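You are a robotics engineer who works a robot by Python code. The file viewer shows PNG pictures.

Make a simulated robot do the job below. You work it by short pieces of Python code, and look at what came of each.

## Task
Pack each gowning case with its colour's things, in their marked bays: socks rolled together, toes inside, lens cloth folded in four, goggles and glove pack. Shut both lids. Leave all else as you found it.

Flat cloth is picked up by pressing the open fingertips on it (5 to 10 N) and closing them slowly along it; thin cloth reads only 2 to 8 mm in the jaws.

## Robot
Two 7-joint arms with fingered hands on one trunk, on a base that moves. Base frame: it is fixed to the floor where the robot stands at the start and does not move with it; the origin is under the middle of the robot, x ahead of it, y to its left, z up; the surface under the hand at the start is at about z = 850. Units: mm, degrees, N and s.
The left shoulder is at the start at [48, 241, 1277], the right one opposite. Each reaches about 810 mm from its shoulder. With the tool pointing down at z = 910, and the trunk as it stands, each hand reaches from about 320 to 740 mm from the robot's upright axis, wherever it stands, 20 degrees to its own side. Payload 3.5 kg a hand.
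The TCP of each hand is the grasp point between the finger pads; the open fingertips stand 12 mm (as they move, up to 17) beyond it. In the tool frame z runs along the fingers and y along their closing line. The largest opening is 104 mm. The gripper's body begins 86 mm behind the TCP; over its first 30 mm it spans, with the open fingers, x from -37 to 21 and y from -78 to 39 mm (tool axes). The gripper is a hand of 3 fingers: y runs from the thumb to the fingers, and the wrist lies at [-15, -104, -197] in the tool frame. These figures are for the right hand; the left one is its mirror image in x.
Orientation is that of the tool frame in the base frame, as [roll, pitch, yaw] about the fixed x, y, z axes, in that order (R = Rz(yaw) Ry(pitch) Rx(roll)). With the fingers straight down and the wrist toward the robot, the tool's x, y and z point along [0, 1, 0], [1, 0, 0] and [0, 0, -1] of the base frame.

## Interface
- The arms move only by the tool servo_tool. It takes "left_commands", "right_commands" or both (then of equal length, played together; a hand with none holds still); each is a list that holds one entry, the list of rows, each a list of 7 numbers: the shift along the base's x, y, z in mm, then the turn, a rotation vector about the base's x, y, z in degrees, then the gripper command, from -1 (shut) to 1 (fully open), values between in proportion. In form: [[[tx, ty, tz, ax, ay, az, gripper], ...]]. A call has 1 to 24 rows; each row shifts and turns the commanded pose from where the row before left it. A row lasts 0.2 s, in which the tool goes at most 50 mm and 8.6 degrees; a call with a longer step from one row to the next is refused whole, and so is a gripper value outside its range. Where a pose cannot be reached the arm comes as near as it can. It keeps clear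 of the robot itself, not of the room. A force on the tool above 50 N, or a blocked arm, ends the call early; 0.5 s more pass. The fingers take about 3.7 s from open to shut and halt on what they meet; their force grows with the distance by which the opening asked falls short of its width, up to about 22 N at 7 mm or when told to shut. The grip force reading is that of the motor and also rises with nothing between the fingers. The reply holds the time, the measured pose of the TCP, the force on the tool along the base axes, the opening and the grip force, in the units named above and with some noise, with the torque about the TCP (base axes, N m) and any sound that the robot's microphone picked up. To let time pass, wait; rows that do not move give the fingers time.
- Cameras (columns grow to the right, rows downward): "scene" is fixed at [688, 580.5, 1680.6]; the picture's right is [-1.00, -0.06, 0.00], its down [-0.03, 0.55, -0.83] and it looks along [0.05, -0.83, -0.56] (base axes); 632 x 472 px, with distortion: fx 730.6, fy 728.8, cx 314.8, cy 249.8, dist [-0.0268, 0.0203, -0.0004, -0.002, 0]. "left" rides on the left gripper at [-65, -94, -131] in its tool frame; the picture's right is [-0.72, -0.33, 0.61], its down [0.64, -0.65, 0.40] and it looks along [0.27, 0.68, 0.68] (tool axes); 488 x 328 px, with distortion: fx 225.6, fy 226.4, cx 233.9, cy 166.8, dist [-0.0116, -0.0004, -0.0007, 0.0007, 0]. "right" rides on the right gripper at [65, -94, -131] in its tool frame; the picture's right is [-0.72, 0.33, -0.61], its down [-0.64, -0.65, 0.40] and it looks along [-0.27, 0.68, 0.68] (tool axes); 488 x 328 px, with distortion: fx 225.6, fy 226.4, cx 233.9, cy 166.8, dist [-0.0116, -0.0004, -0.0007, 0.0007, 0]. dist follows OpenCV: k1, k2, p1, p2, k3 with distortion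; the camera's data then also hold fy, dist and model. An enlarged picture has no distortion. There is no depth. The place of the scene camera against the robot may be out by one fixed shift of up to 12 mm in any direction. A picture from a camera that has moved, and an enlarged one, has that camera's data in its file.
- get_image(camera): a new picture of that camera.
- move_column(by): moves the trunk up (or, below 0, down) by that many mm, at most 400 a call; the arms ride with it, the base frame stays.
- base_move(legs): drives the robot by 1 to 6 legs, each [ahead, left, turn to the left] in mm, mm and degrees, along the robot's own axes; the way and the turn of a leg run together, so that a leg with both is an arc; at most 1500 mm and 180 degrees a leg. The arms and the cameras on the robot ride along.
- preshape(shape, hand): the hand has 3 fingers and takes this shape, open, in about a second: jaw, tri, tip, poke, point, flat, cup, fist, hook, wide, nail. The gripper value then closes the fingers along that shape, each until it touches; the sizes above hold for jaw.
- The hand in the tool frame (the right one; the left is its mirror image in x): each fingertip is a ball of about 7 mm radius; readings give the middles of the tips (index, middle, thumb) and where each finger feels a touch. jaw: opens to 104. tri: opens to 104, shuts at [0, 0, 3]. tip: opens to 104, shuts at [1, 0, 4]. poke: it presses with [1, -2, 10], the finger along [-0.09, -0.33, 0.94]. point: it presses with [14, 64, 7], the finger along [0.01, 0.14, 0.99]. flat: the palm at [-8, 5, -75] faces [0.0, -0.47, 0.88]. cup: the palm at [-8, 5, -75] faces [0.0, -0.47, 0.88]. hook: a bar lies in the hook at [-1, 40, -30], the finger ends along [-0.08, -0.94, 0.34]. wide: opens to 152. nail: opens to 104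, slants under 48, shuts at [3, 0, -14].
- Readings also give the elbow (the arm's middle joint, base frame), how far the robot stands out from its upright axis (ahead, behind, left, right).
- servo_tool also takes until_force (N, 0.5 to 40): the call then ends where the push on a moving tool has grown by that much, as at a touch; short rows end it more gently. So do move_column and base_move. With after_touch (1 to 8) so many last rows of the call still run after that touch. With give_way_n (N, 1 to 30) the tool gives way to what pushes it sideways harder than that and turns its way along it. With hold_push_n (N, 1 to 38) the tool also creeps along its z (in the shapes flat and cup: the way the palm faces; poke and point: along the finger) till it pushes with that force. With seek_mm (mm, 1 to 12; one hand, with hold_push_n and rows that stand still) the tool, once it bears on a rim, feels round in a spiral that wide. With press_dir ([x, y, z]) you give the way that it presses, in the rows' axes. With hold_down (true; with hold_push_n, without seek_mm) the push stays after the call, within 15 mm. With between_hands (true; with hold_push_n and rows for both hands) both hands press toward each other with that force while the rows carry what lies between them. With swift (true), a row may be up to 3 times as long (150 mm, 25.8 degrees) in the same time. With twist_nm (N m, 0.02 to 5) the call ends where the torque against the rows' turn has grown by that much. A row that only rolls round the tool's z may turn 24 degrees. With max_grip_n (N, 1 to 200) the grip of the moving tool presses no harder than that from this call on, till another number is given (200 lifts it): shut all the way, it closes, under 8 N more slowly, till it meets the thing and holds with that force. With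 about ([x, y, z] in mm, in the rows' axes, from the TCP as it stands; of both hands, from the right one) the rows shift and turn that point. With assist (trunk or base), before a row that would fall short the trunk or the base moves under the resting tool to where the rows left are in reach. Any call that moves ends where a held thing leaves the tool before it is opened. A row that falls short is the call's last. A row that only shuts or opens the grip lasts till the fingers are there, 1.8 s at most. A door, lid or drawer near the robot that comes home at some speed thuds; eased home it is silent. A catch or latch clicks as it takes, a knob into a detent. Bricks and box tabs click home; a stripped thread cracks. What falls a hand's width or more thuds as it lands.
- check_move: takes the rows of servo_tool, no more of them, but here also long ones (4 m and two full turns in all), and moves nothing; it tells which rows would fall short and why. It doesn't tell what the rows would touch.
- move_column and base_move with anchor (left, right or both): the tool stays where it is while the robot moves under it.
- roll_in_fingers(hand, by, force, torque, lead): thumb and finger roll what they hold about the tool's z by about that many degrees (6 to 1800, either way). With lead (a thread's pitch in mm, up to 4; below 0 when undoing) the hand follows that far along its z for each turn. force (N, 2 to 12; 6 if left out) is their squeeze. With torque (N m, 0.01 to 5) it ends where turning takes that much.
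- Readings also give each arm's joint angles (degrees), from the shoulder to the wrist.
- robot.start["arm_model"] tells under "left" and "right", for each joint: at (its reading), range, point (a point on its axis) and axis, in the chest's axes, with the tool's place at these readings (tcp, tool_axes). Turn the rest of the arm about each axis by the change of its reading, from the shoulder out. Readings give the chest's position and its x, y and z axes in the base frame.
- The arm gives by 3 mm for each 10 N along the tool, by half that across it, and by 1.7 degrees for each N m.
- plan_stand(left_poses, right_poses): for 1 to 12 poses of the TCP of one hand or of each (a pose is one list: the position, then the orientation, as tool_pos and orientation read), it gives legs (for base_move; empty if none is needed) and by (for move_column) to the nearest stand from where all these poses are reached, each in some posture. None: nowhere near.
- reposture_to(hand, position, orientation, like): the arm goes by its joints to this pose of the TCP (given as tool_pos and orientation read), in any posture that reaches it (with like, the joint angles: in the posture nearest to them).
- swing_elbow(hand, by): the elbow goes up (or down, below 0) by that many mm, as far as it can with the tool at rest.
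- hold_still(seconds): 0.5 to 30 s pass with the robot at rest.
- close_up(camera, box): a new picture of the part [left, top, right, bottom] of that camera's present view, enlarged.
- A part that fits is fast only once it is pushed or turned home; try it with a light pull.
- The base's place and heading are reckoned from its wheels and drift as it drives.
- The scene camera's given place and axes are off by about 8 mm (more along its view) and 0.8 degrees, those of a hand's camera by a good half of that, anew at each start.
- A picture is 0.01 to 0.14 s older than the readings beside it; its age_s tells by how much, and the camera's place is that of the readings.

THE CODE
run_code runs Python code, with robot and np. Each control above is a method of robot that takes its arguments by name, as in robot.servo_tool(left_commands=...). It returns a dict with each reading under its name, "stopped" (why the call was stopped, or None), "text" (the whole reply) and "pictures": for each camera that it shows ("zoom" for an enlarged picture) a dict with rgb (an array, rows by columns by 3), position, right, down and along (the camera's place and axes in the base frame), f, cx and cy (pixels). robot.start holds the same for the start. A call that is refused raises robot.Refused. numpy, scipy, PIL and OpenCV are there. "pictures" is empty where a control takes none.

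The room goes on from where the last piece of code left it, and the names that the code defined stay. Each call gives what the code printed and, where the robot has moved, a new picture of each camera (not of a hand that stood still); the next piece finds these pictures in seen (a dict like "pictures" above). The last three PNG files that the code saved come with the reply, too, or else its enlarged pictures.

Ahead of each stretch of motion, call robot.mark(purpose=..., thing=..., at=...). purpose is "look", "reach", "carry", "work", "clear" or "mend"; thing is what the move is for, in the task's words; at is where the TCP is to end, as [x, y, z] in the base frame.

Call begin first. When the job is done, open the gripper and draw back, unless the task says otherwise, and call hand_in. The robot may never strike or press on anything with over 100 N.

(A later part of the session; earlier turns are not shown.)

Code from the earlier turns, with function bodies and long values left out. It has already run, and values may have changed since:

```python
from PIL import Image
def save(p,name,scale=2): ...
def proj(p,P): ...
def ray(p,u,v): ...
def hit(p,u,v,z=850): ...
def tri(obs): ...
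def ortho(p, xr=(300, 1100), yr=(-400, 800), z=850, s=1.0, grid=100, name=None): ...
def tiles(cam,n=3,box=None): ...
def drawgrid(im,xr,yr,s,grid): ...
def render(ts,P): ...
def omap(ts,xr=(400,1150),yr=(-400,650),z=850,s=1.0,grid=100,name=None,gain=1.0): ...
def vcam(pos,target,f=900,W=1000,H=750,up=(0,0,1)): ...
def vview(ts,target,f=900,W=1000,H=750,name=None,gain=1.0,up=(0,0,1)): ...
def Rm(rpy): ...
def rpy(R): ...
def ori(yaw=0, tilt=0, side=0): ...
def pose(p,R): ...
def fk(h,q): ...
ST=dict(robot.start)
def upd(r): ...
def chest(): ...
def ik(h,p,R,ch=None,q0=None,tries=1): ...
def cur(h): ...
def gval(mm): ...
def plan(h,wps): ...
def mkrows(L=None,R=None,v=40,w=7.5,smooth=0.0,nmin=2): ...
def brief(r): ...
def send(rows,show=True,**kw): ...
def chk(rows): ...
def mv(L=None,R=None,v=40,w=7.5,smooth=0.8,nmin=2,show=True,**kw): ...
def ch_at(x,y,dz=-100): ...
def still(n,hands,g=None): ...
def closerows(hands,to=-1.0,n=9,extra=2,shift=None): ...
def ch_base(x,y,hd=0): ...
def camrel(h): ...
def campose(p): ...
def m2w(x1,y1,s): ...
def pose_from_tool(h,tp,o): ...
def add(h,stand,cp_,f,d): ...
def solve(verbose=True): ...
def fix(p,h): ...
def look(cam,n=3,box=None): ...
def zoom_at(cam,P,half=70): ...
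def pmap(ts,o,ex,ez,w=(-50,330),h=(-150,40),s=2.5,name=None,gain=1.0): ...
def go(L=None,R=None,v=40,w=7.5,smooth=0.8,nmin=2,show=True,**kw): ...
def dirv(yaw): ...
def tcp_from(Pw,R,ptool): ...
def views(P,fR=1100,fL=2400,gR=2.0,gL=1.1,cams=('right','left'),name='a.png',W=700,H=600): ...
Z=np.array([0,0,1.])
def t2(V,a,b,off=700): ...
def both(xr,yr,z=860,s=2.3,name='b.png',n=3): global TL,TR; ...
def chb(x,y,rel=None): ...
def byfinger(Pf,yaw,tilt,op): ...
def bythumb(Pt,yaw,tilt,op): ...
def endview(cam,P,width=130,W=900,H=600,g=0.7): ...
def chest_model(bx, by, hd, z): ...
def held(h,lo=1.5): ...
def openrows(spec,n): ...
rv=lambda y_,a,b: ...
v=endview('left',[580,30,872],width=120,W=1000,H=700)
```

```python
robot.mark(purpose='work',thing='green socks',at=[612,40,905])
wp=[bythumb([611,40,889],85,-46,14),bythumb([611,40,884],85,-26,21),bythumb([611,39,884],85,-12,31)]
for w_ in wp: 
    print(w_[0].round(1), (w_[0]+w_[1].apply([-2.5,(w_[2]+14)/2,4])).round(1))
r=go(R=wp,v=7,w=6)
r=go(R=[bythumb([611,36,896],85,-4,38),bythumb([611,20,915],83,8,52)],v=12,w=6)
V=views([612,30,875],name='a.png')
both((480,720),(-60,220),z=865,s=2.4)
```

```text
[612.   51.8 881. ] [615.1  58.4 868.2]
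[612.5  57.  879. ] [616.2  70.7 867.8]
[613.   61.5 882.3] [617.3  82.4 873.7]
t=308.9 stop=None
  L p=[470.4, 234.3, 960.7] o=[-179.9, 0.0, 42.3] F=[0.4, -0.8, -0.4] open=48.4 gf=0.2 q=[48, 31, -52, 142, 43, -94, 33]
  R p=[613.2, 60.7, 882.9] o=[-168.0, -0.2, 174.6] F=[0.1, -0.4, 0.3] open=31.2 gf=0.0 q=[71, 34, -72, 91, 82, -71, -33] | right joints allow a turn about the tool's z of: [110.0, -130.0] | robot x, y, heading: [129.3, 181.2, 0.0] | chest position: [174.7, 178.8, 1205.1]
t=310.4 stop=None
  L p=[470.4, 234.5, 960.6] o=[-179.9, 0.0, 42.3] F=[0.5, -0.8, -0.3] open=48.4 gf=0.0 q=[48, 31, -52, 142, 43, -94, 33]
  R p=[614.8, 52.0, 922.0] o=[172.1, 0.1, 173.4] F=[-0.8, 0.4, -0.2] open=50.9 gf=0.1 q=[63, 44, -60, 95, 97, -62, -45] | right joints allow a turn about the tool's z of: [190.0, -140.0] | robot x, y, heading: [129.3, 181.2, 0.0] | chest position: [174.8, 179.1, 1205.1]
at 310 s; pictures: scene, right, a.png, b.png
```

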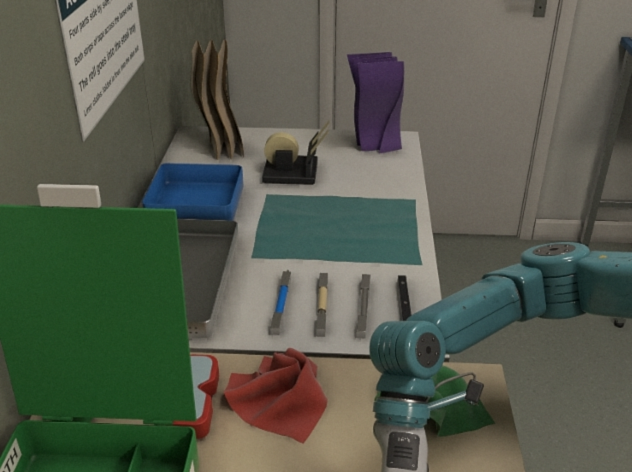

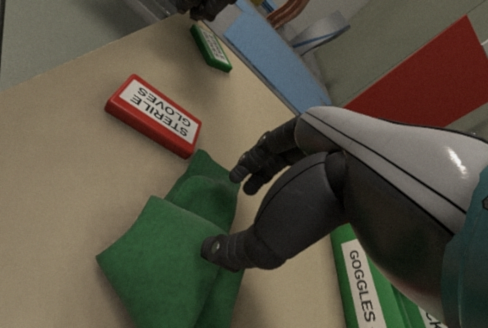

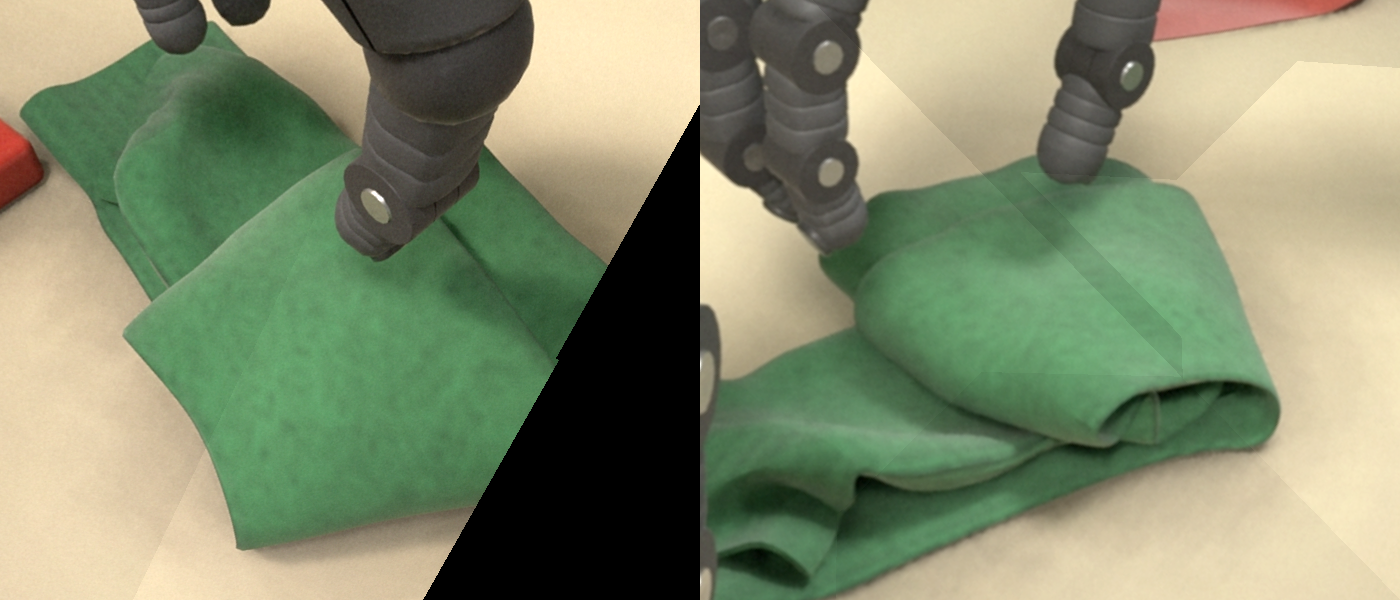

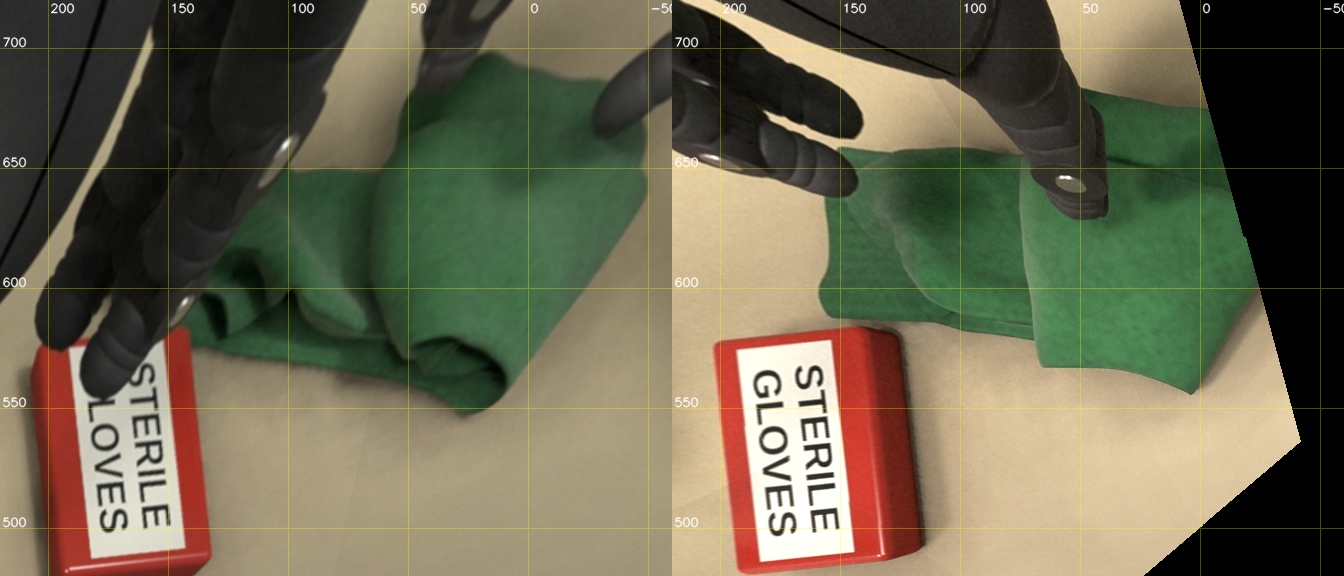

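```python
print('near back corner',t2(V,(240,548),(1278,408)))
print('near front corner',t2(V,(124,335),(1100,432)))
pL=V['left']
for nm,uv in dict(back_near=(1275,400),back_mid=(1240,300),back_far=(1198,195),far2=(1150,178),far3=(1050,157),far4=(880,195),far5=(822,258),front_mid=(856,305),front_near=(1000,420)).items():
    print(nm,[hit(pL,uv[0]-700,uv[1],z).round(0).tolist() for z in (858,868,880)])
print(hit(V['right'],470,510,858).round(0),hit(V['right'],470,510,868).round(0))
print(hit(V['right'],558,360,868).round(0),hit(V['right'],558,360,878).round(0))
for uv in [(22,105),(215,22),(115,170),(165,70)]: print(uv,hit(V['right'],*uv,855).round(0),hit(V['right'],*uv,872).round(0))
```

```text
near back corner ([557.7, 5.9, 859.1], 0.9)
near front corner ([565.8, 58.5, 874.8], 0.1)
back_near [[562.0, 3.0, 858.0], [554.0, 14.0, 868.0], [543.0, 28.0, 880.0]]
back_mid [[598.0, -25.0, 858.0], [588.0, -13.0, 868.0], [575.0, 2.0, 880.0]]
back_far [[645.0, -60.0, 858.0], [632.0, -46.0, 868.0], [618.0, -29.0, 880.0]]
far2 [[662.0, -57.0, 858.0], [649.0, -43.0, 868.0], [633.0, -26.0, 880.0]]
far3 [[692.0, -45.0, 858.0], [678.0, -31.0, 868.0], [660.0, -15.0, 880.0]]
far4 [[708.0, 8.0, 858.0], [693.0, 19.0, 868.0], [675.0, 33.0, 880.0]]
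far5 [[690.0, 42.0, 858.0], [676.0, 52.0, 868.0], [659.0, 63.0, 880.0]]
front_mid [[665.0, 50.0, 858.0], [651.0, 59.0, 868.0], [636.0, 70.0, 880.0]]
front_near [[601.0, 56.0, 858.0], [591.0, 65.0, 868.0], [578.0, 76.0, 880.0]]
[601. -23. 858.] [598. -24. 868.]
[641. -13. 868.] [634. -15. 878.]
(22, 105) [594. 169. 855.] [589. 149. 872.]
(215, 22) [666. 161. 855.] [654. 141. 872.]
(115, 170) [600. 124. 855.] [594. 108. 872.]
(165, 70) [638. 152. 855.] [629. 133. 872.]
at 310 s; pictures: none, as the robot has not moved
```

```python
def by2(Pt,Pf):
    Pt=np.array(Pt,float);Pf=np.array(Pf,float);d=Pf-Pt;L=np.linalg.norm(d)
    yaw=np.degrees(np.arctan2(d[1],d[0])); tilt=np.degrees(np.arcsin(d[2]/L))
    return bythumb(Pt,yaw,tilt,L-14)
robot.mark(purpose='reach',thing='green socks',at=[618,-12,870])
wp=[by2([612,-35,908],[622,38,922]),by2([613,-52,880],[624,28,900]),by2([613,-52,861],[624,28,882])]
for w_ in wp: print(w_[0].round(1),rpy(w_[1]),w_[2])
r=go(R=wp,v=14)
V=views([615,0,870],name='a.png')
```

```text
[616.9   0.9 917.9] [169.2   0.  172.2] 61.0
[618.4 -12.7 892.9] [166.1   0.  172.2] 69.19254774317228
[618.4 -12.7 874.4] [165.4   0.  172.2] 69.43860018001261
t=312.6 stop=None
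  L p=[470.4, 234.4, 960.7] o=[-179.9, 0.0, 42.3] F=[0.4, -0.4, -0.5] open=48.4 gf=0.1 q=[48, 31, -52, 142, 43, -94, 33]
  R p=[618.2, -12.1, 874.7] o=[165.2, -0.3, 172.1] F=[-0.9, 0.6, 0.4] open=66.1 gf=0.0 q=[53, 49, -55, 86, 110, -59, -67] | right joints allow a turn about the tool's z of: [200.0, -130.0] | robot x, y, heading: [129.3, 181.2, 0.0] | chest position: [174.6, 179.0, 1205.5]
at 313 s; pictures: scene, right, a.png
```

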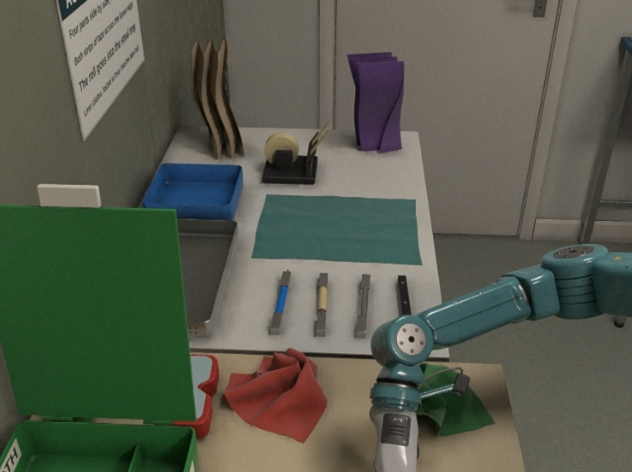

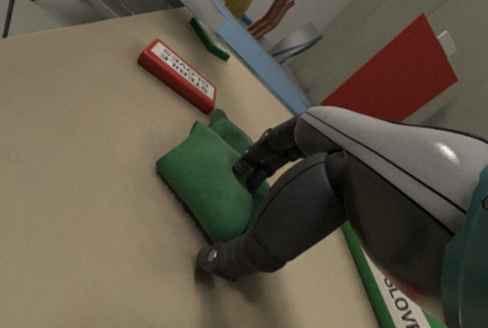

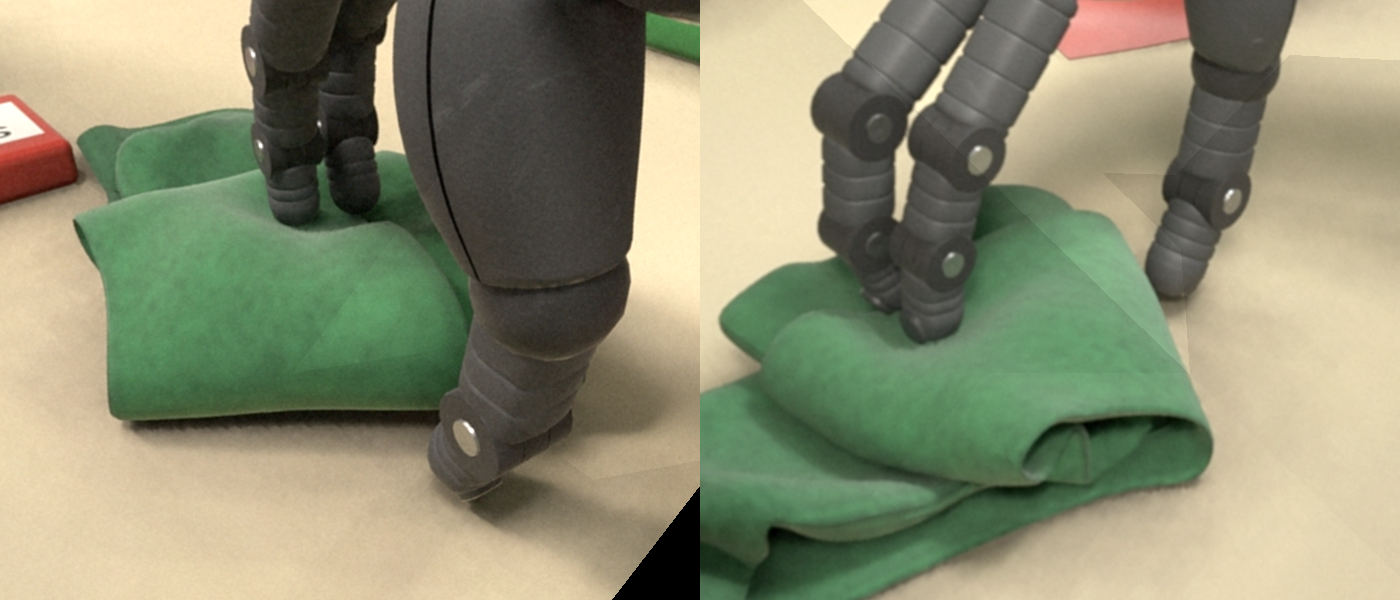

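```python
robot.mark(purpose='work',thing='green socks',at=[622,16,870])
wp=[by2([615,-38,858.5],[624,29,877]),by2([617,-20,858.5],[624,30,875]),by2([620,-4,859],[624,31,872])]
for w_ in wp: print(w_[0].round(1),rpy(w_[1]),w_[2])
r=go(R=wp,v=3,nmin=3,max_grip_n=11)
yv=ori(83,20).apply([0,1,0])
r=send(closerows(['right'],n=4,extra=3,shift={'right':dirv(83)*4+Z*1}))
print(ST['right_fingertips'])
V=views([615,20,870],name='a.png')
```

```text
[619.4  -5.3 870.6] [164.7   0.  172.3] 56.087445380752754
[620.4   4.1 869.6] [161.9   0.  172. ] 39.115440316352455
[621.9  12.5 868.3] [159.7   0.  173.5] 23.54996671103717
t=315.0 stop=None
  L p=[470.1, 234.3, 960.8] o=[-179.9, 0.0, 42.3] F=[0.3, -0.1, -0.5] open=48.4 gf=0.0 q=[48, 31, -52, 142, 43, -94, 33]
  R p=[622.2, 12.1, 870.1] o=[159.8, 0.4, 173.3] F=[-1.1, -0.7, 4.2] open=22.6 gf=3.2 q=[50, 46, -53, 83, 113, -58, -73] | right joints allow a turn about the tool's z of: [30.0, -120.0] | robot x, y, heading: [129.3, 181.2, -0.1] | chest position: [174.3, 179.0, 1205.6]
t=316.6 stop=None
  L p=[470.2, 234.3, 960.8] o=[-179.9, 0.0, 42.3] F=[0.2, -0.3, -0.2] open=48.4 gf=0.1 q=[48, 31, -52, 142, 43, -94, 33]
  R p=[622.8, 16.0, 870.2] o=[159.8, 0.4, 173.4] F=[-1.1, -0.9, 3.7] open=18.4 gf=10.7 q=[51, 45, -53, 83, 113, -58, -72] | left_mean force: [0.14, -0.37, -0.33] | right_mean force: [-1.11, -0.93, 3.61] | right joints allow a turn about the tool's z of: [30.0, -120.0] | robot x, y, heading: [129.3, 181.2, 0.0] | chest position: [174.3, 179.0, 1205.6]
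[[5.6, 14.7, 1.9], [-11.1, 14.9, 2.9], [0.2, -10.7, 1.1]]
at 317 s; pictures: scene, right, a.png
```

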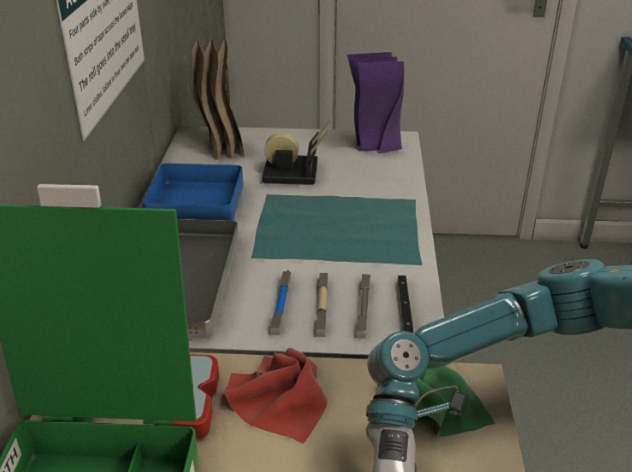

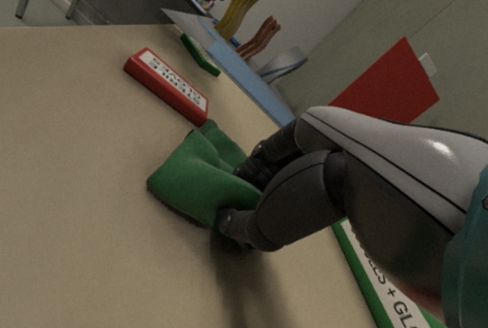

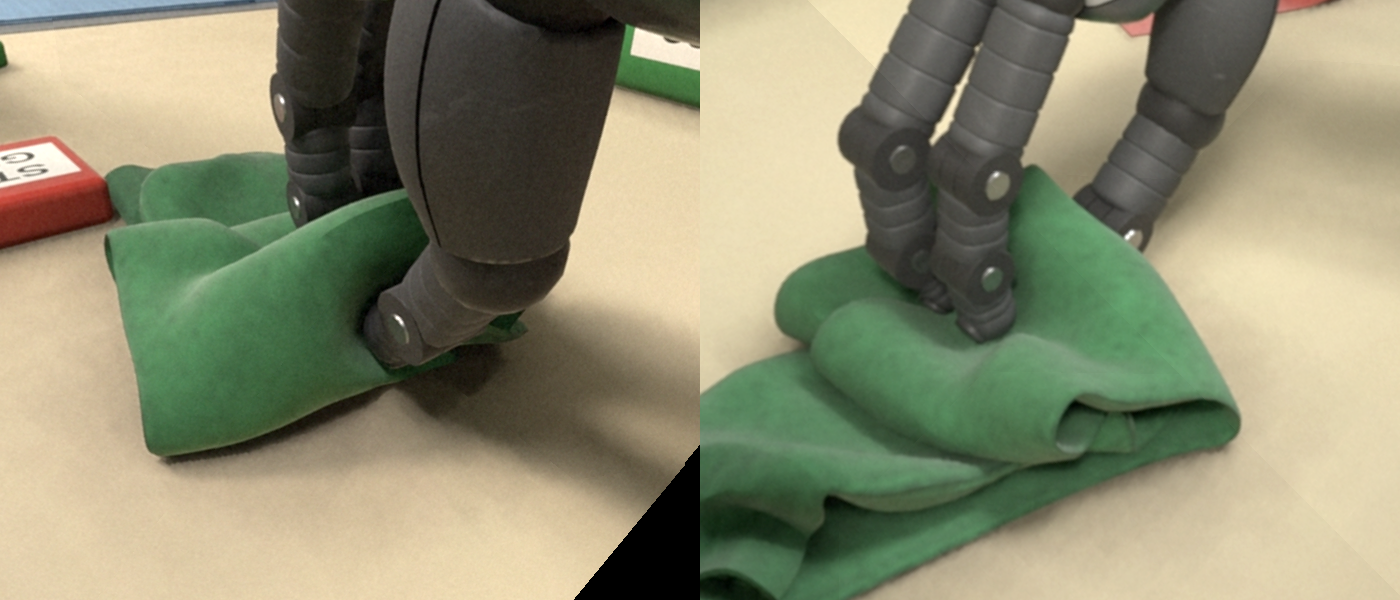

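```python
robot.mark(purpose='work',thing='green socks',at=[630,30,918])
r=go(R=[([624,14,890],ori(84,5),None),([628,14,912],ori(86,-22),None),([630,24,920],ori(88,-45),None)],v=9,w=6)
held('right',8)
V=views([615,40,880],name='a.png')
```

```text
t=319.6 stop=None
  L p=[470.4, 234.3, 960.8] o=[-179.9, 0.0, 42.3] F=[0.5, -0.5, 0.0] open=48.4 gf=0.0 q=[48, 31, -52, 142, 42, -94, 33]
  R p=[629.9, 24.2, 919.2] o=[-134.8, 0.0, 177.7] F=[-0.8, -1.8, -0.9] open=11.2 gf=10.9 q=[84, 19, -83, 79, 73, -96, -28] | right joints allow a turn about the tool's z of: [100.0, -50.0] | robot x, y, heading: [129.3, 181.2, 0.0] | chest position: [174.5, 179.0, 1206.0]
at 320 s; pictures: scene, right, a.png
```

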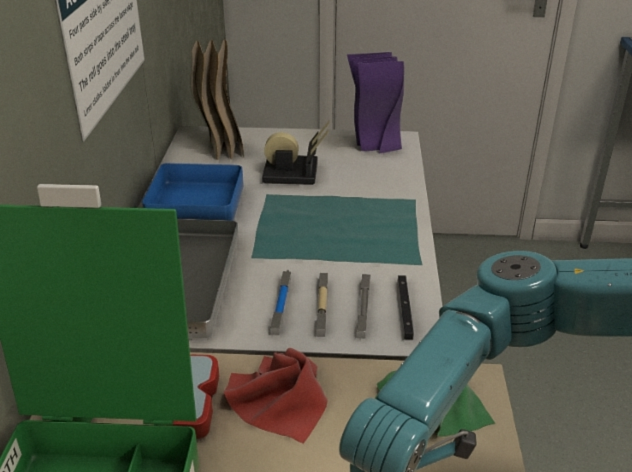

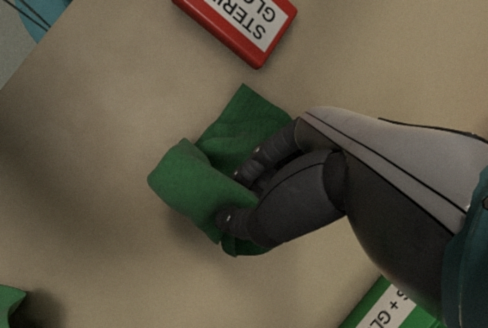

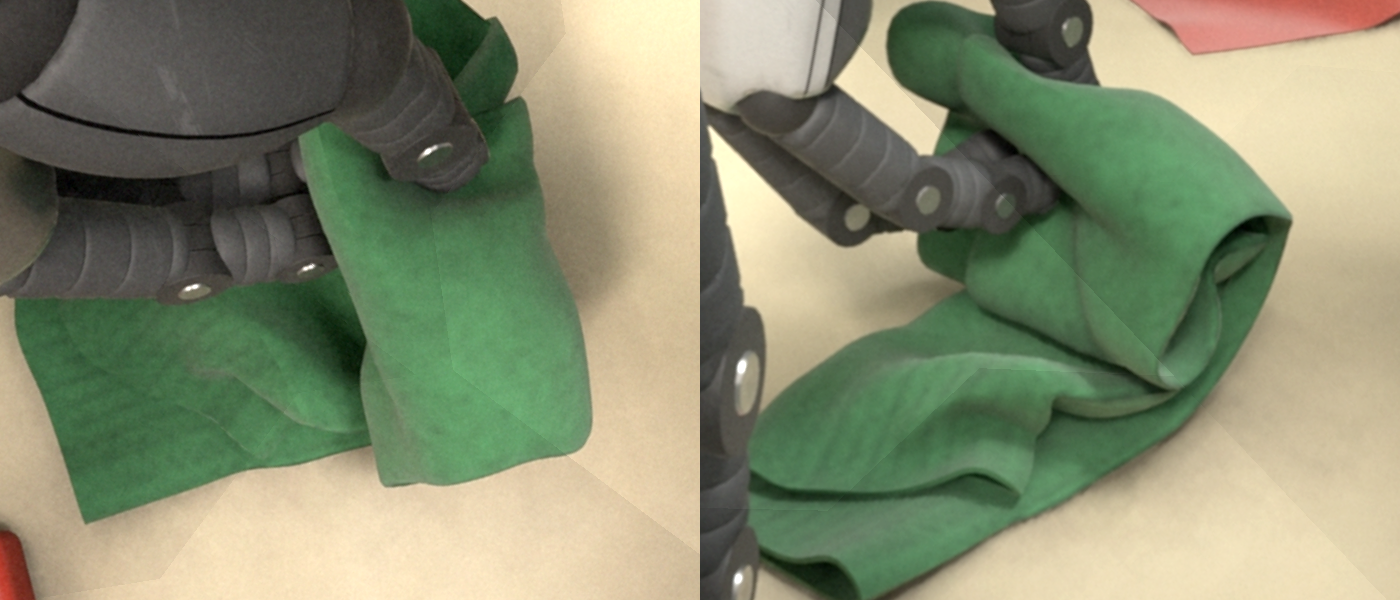

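```python
robot.mark(purpose='work',thing='green socks',at=[634,86,892])
r=go(R=[([631,40,914],ori(88,-48),None),([633,66,903],ori(88,-51),None),([634,86,892],ori(88,-53),None)],v=9,w=6)
held('right',5)
V=views([620,70,875],name='a.png')
both((500,740),(-30,220),z=865,s=2.4)
```

```text
t=322.0 stop=None
  L p=[470.4, 234.3, 960.8] o=[-179.9, 0.0, 42.3] F=[0.7, -0.3, -0.5] open=48.4 gf=0.0 q=[48, 31, -52, 142, 42, -94, 33]
  R p=[634.0, 86.2, 891.1] o=[-127.5, 0.1, 178.2] F=[-1.1, -1.9, 0.6] open=11.2 gf=11.2 q=[83, 2, -89, 61, 70, -97, -28] | right joints allow a turn about the tool's z of: [60.0, -20.0] | robot x, y, heading: [129.3, 181.2, -0.1] | chest position: [174.5, 179.0, 1205.7]
at 322 s; pictures: scene, right, a.png, b.png
```

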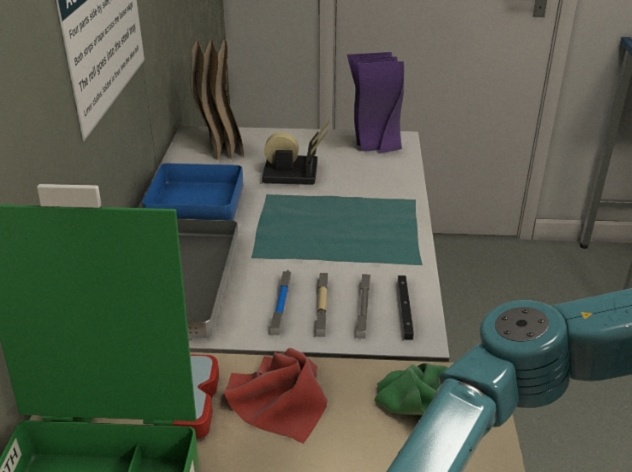

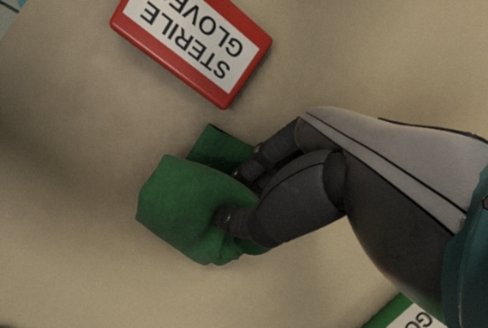

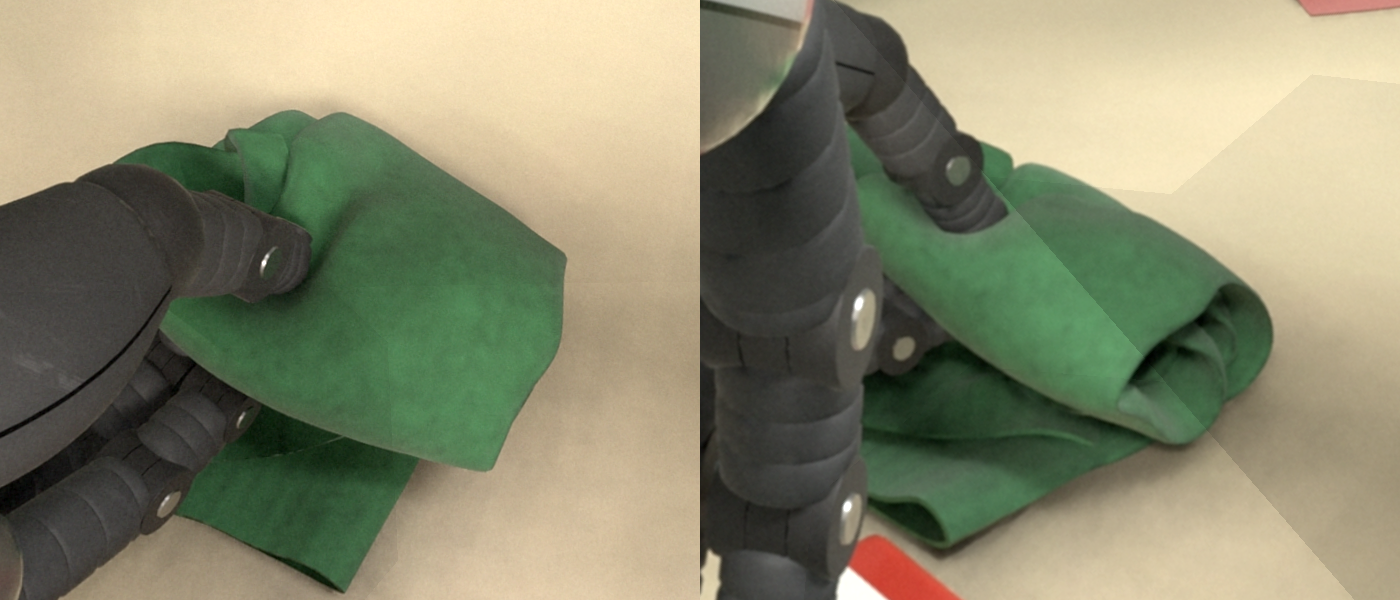

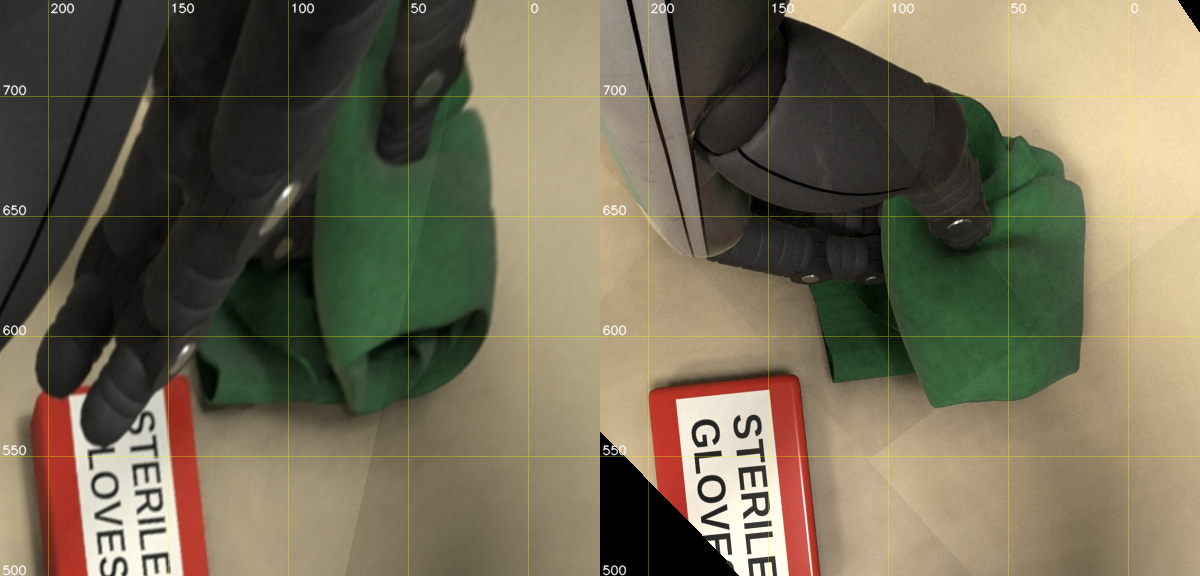

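```python
print('cuff before',hit(V['right'],347,590,852).round(0))
robot.mark(purpose='work',thing='green socks',at=[636,110,889])
r=go(R=[([635,98,891],ori(88,-52),None),([636,110,889],ori(88,-50),None)],v=6,w=6)
held('right',5)
V=views([620,85,875],name='a.png')
both((500,740),(-30,220),z=865,s=2.4)
```

```text
cuff before [581. 121. 852.]
t=323.6 stop=None
  L p=[470.4, 234.3, 960.7] o=[-179.9, 0.0, 42.3] F=[0.5, -0.2, -0.4] open=48.4 gf=0.0 q=[48, 31, -52, 142, 42, -94, 33]
  R p=[636.1, 110.2, 889.2] o=[-129.6, -0.3, 178.0] F=[-1.0, -2.2, 0.0] open=11.2 gf=11.3 q=[83, -1, -88, 56, 70, -95, -29] | right joints allow a turn about the tool's z of: [70.0, -20.0] | robot x, y, heading: [129.3, 181.2, 0.0] | chest position: [174.6, 179.0, 1205.7]
at 324 s; pictures: scene, right, a.png, b.png
```

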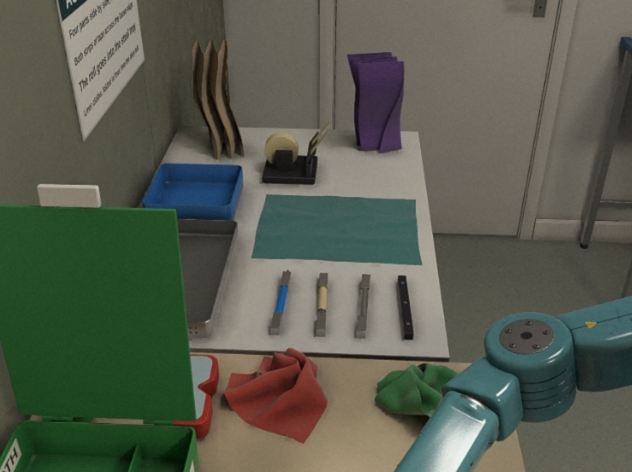

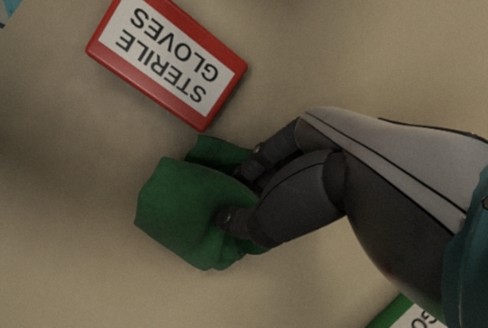

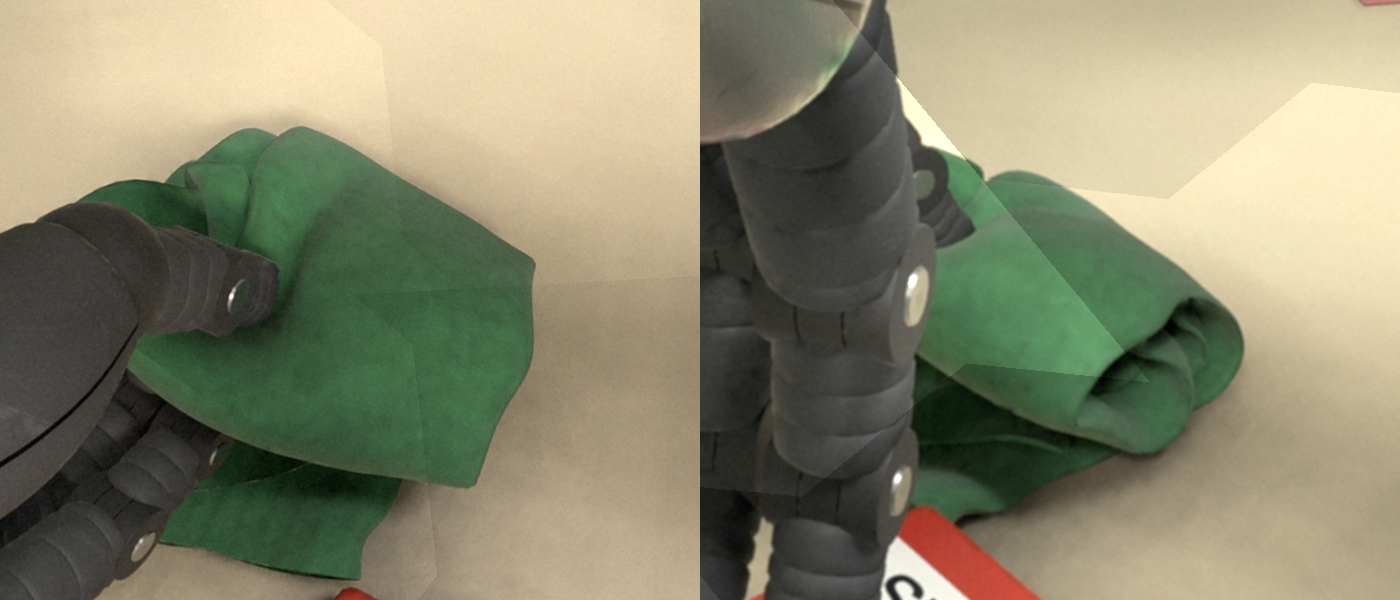

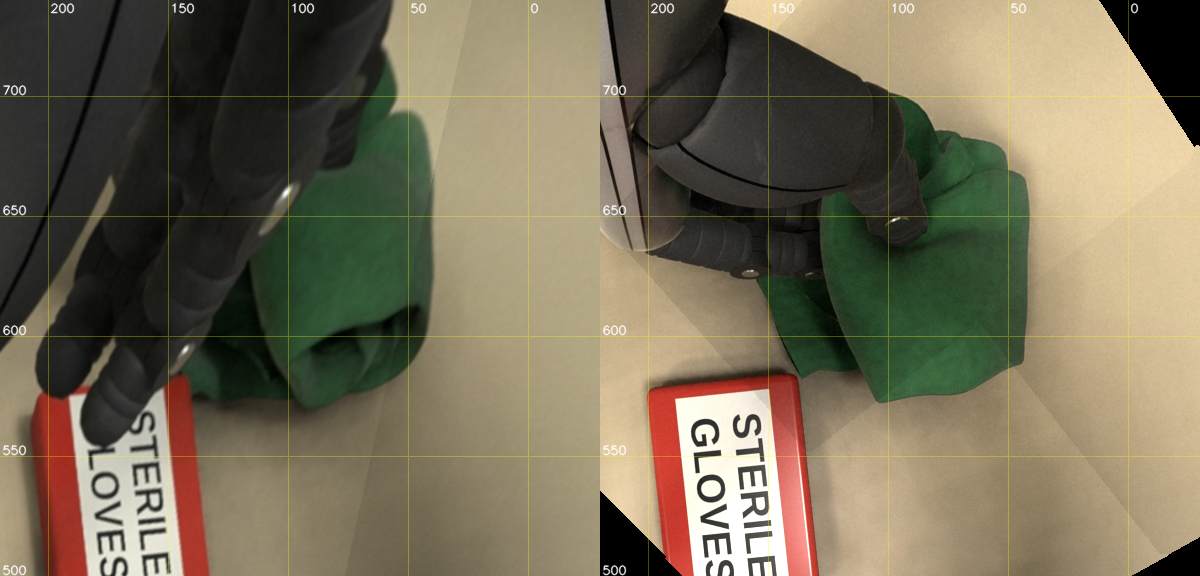

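```python
robot.mark(purpose='reach',thing='green socks',at=[637,92,864])
wp=[bythumb([637,106,891],88,-46,16),bythumb([638,106,889],88,-28,30),bythumb([638,104,893],88,-26,42)]
wp+=[byfinger([642,154,868],88,-33,70),byfinger([642,154,868],88,-26,104)]
for w_ in wp: 
    print(w_[0].round(1), (w_[0]+w_[1].apply([-2.5,(w_[2]+14)/2,4])).round(1),(w_[0]+w_[1].apply([0,-(w_[2]+14)/2,3])).round(1))
r=go(R=wp[:3],v=7,w=6)
rows=mkrows(None,wp[3:],5,6,0.8,2); print(len(rows['right']))
r=go(R=wp[3:],v=4.5,w=6)
V=views([630,95,875],name='a.png')
```

```text
[637.4 118.6 882.3] [640.2 126.  868.7] [637. 106. 891.]
[638.7 126.8 881.3] [641.8 144.3 867.5] [638. 106. 889.]
[638.9 130.5 883.4] [642.2 153.8 867.6] [638. 104. 893.]
[638.3 121.1 894.2] [642. 154. 868.] [637.1  84.2 914.6]
[637.7 102.8 897.5] [642. 154. 868.] [635.8  48.5 920.6]
t=325.4 stop=None
  L p=[470.4, 234.4, 960.7] o=[-179.9, 0.0, 42.3] F=[0.4, 0.0, -0.2] open=48.4 gf=0.0 q=[48, 31, -52, 142, 43, -94, 33]
  R p=[638.6, 130.0, 883.8] o=[-154.1, 0.1, 177.8] F=[0.4, -1.0, -1.0] open=44.5 gf=0.1 q=[78, 12, -79, 71, 76, -81, -30] | right joints allow a turn about the tool's z of: [80.0, -40.0] | robot x, y, heading: [129.3, 181.2, 0.0] | chest position: [174.6, 179.0, 1205.6]
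8
t=327.8 stop=None
  L p=[470.4, 234.4, 960.7] o=[-179.9, 0.0, 42.3] F=[0.7, -0.1, -0.5] open=48.4 gf=0.0 q=[48, 31, -52, 142, 43, -94, 33]
  R p=[638.0, 102.9, 897.8] o=[-154.1, -0.1, 178.4] F=[0.5, -0.7, -0.5] open=96.8 gf=0.1 q=[79, 16, -77, 76, 77, -83, -31] | right joints allow a turn about the tool's z of: [100.0, -50.0] | robot x, y, heading: [129.3, 181.2, 0.0] | chest position: [174.6, 179.0, 1205.6]
at 329 s; pictures: scene, right, a.png
```

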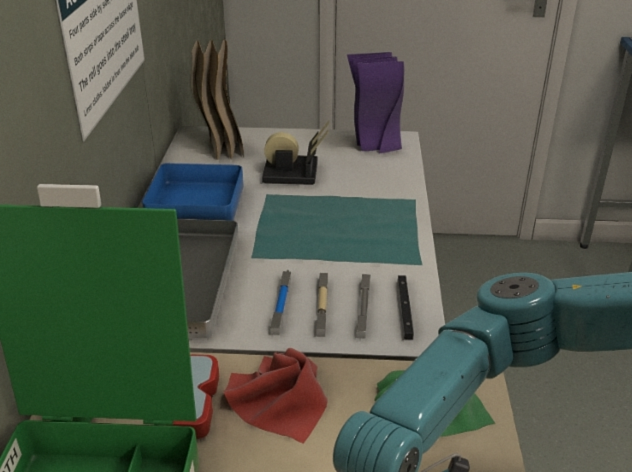

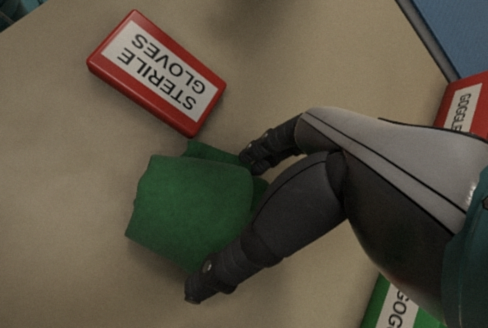

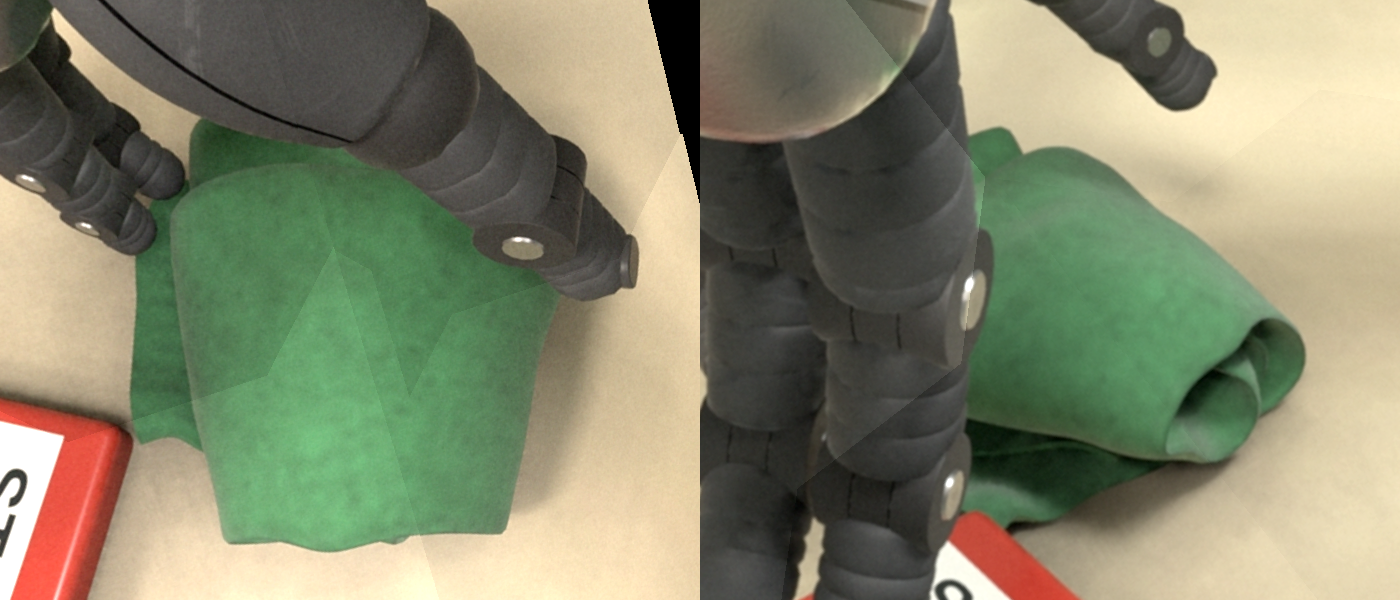

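```python
robot.mark(purpose='reach',thing='green socks',at=[637,92,864])
wp=[byfinger([641,152,866],88,-14,104),byfinger([641,151,863],88,0,104)]
r=go(R=wp,v=7,w=6)
print(ST['right_fingertips'])
V=views([630,95,875],name='a0.png')
r=send(closerows(['right'],n=16,extra=3,shift={'right':[1,-3,-1]}),max_grip_n=11)
print(ST['right_fingertips'])
V=views([630,95,875],name='a.png')
```

```text
t=330.4 stop=None
  L p=[470.4, 234.4, 960.7] o=[-179.9, 0.0, 42.3] F=[0.5, -0.2, -0.3] open=48.4 gf=0.1 q=[48, 31, -52, 142, 43, -94, 33]
  R p=[637.2, 91.8, 866.7] o=[-179.8, 0.0, 177.8] F=[-0.2, 0.8, 0.0] open=96.3 gf=0.1 q=[65, 30, -65, 81, 88, -66, -48] | right joints allow a turn about the tool's z of: [130.0, -70.0] | robot x, y, heading: [129.3, 181.2, 0.0] | chest position: [174.6, 179.0, 1205.6]
[[5.0, 58.2, 2.8], [-10.5, 59.2, 4.3], [-0.1, -59.9, 1.8]]
t=336.4 stop=None
  L p=[470.4, 234.4, 960.7] o=[-179.9, 0.0, 42.3] F=[0.7, -0.1, -0.2] open=48.4 gf=0.0 q=[48, 31, -52, 142, 43, -94, 33]
  R p=[638.3, 88.8, 865.3] o=[-179.7, 0.0, 177.8] F=[-0.2, 0.5, 1.3] open=18.4 gf=10.5 q=[65, 30, -65, 80, 88, -66, -49] | left_mean force: [0.68, -0.14, -0.44] | right_mean force: [-0.13, 0.29, 1.16] | right joints allow a turn about the tool's z of: [130.0, -70.0] | robot x, y, heading: [129.3, 181.2, 0.0] | chest position: [174.6, 179.0, 1205.6]
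[[5.2, 13.9, 3.0], [-10.9, 16.1, 3.2], [-0.2, -11.2, 0.7]]
at 336 s; pictures: scene, right, a0.png, a.png
```

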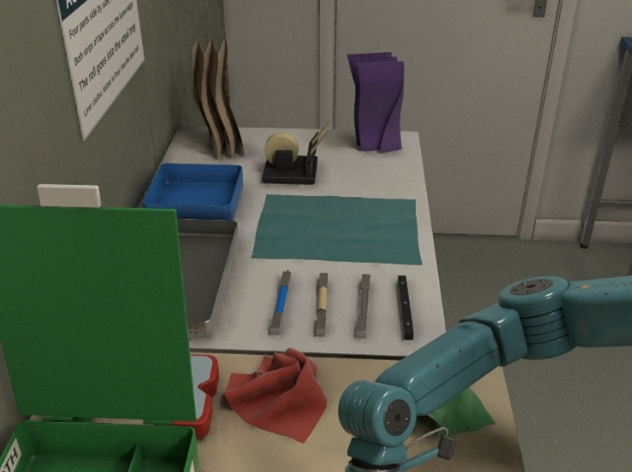

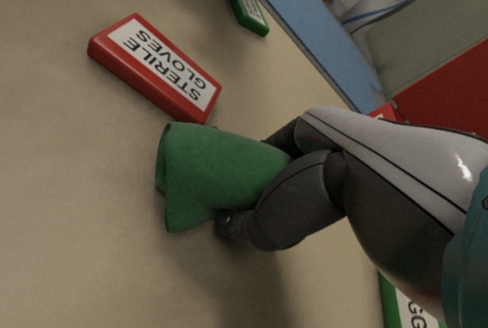

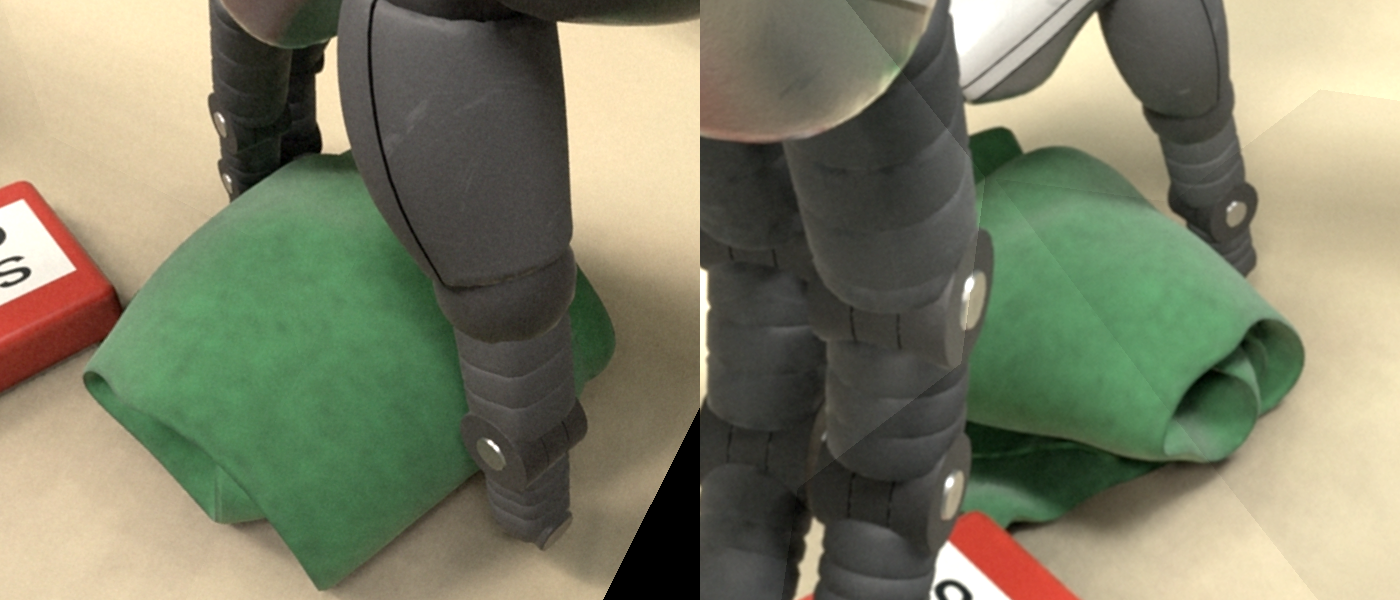

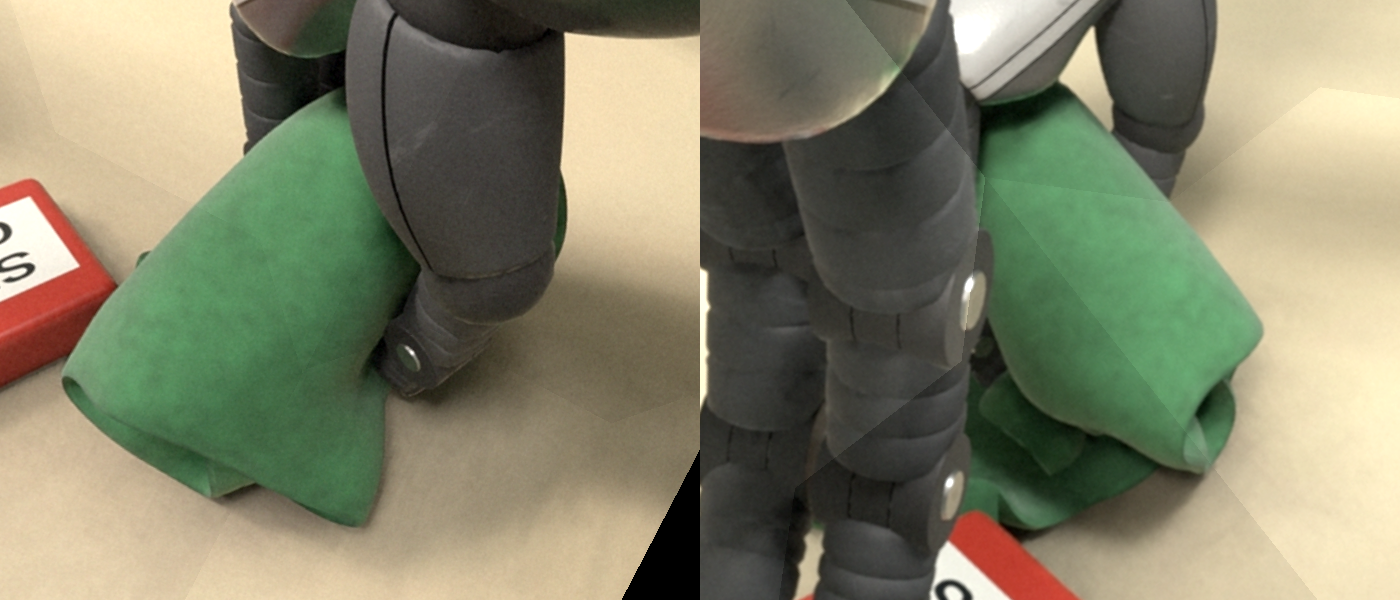

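```python
v1=endview('right',[590,90,875],width=110,W=700,H=650); v2=endview('left',[605,110,872],width=130,W=700,H=650)
Image.fromarray(np.hstack([v1['rgb'],v2['rgb']])).save('e.png')
print(t2(V,(362,525),(1262,330)),t2(V,(212,496),(1205,474)),t2(V,(65,378),(1085,432)))
```

```text
([604.7, 48.9, 864.2], 0.2) ([583.3, 80.7, 846.8], 0.4) ([571.0, 114.4, 876.1], 9.0)
at 336 s; pictures: e.png
```

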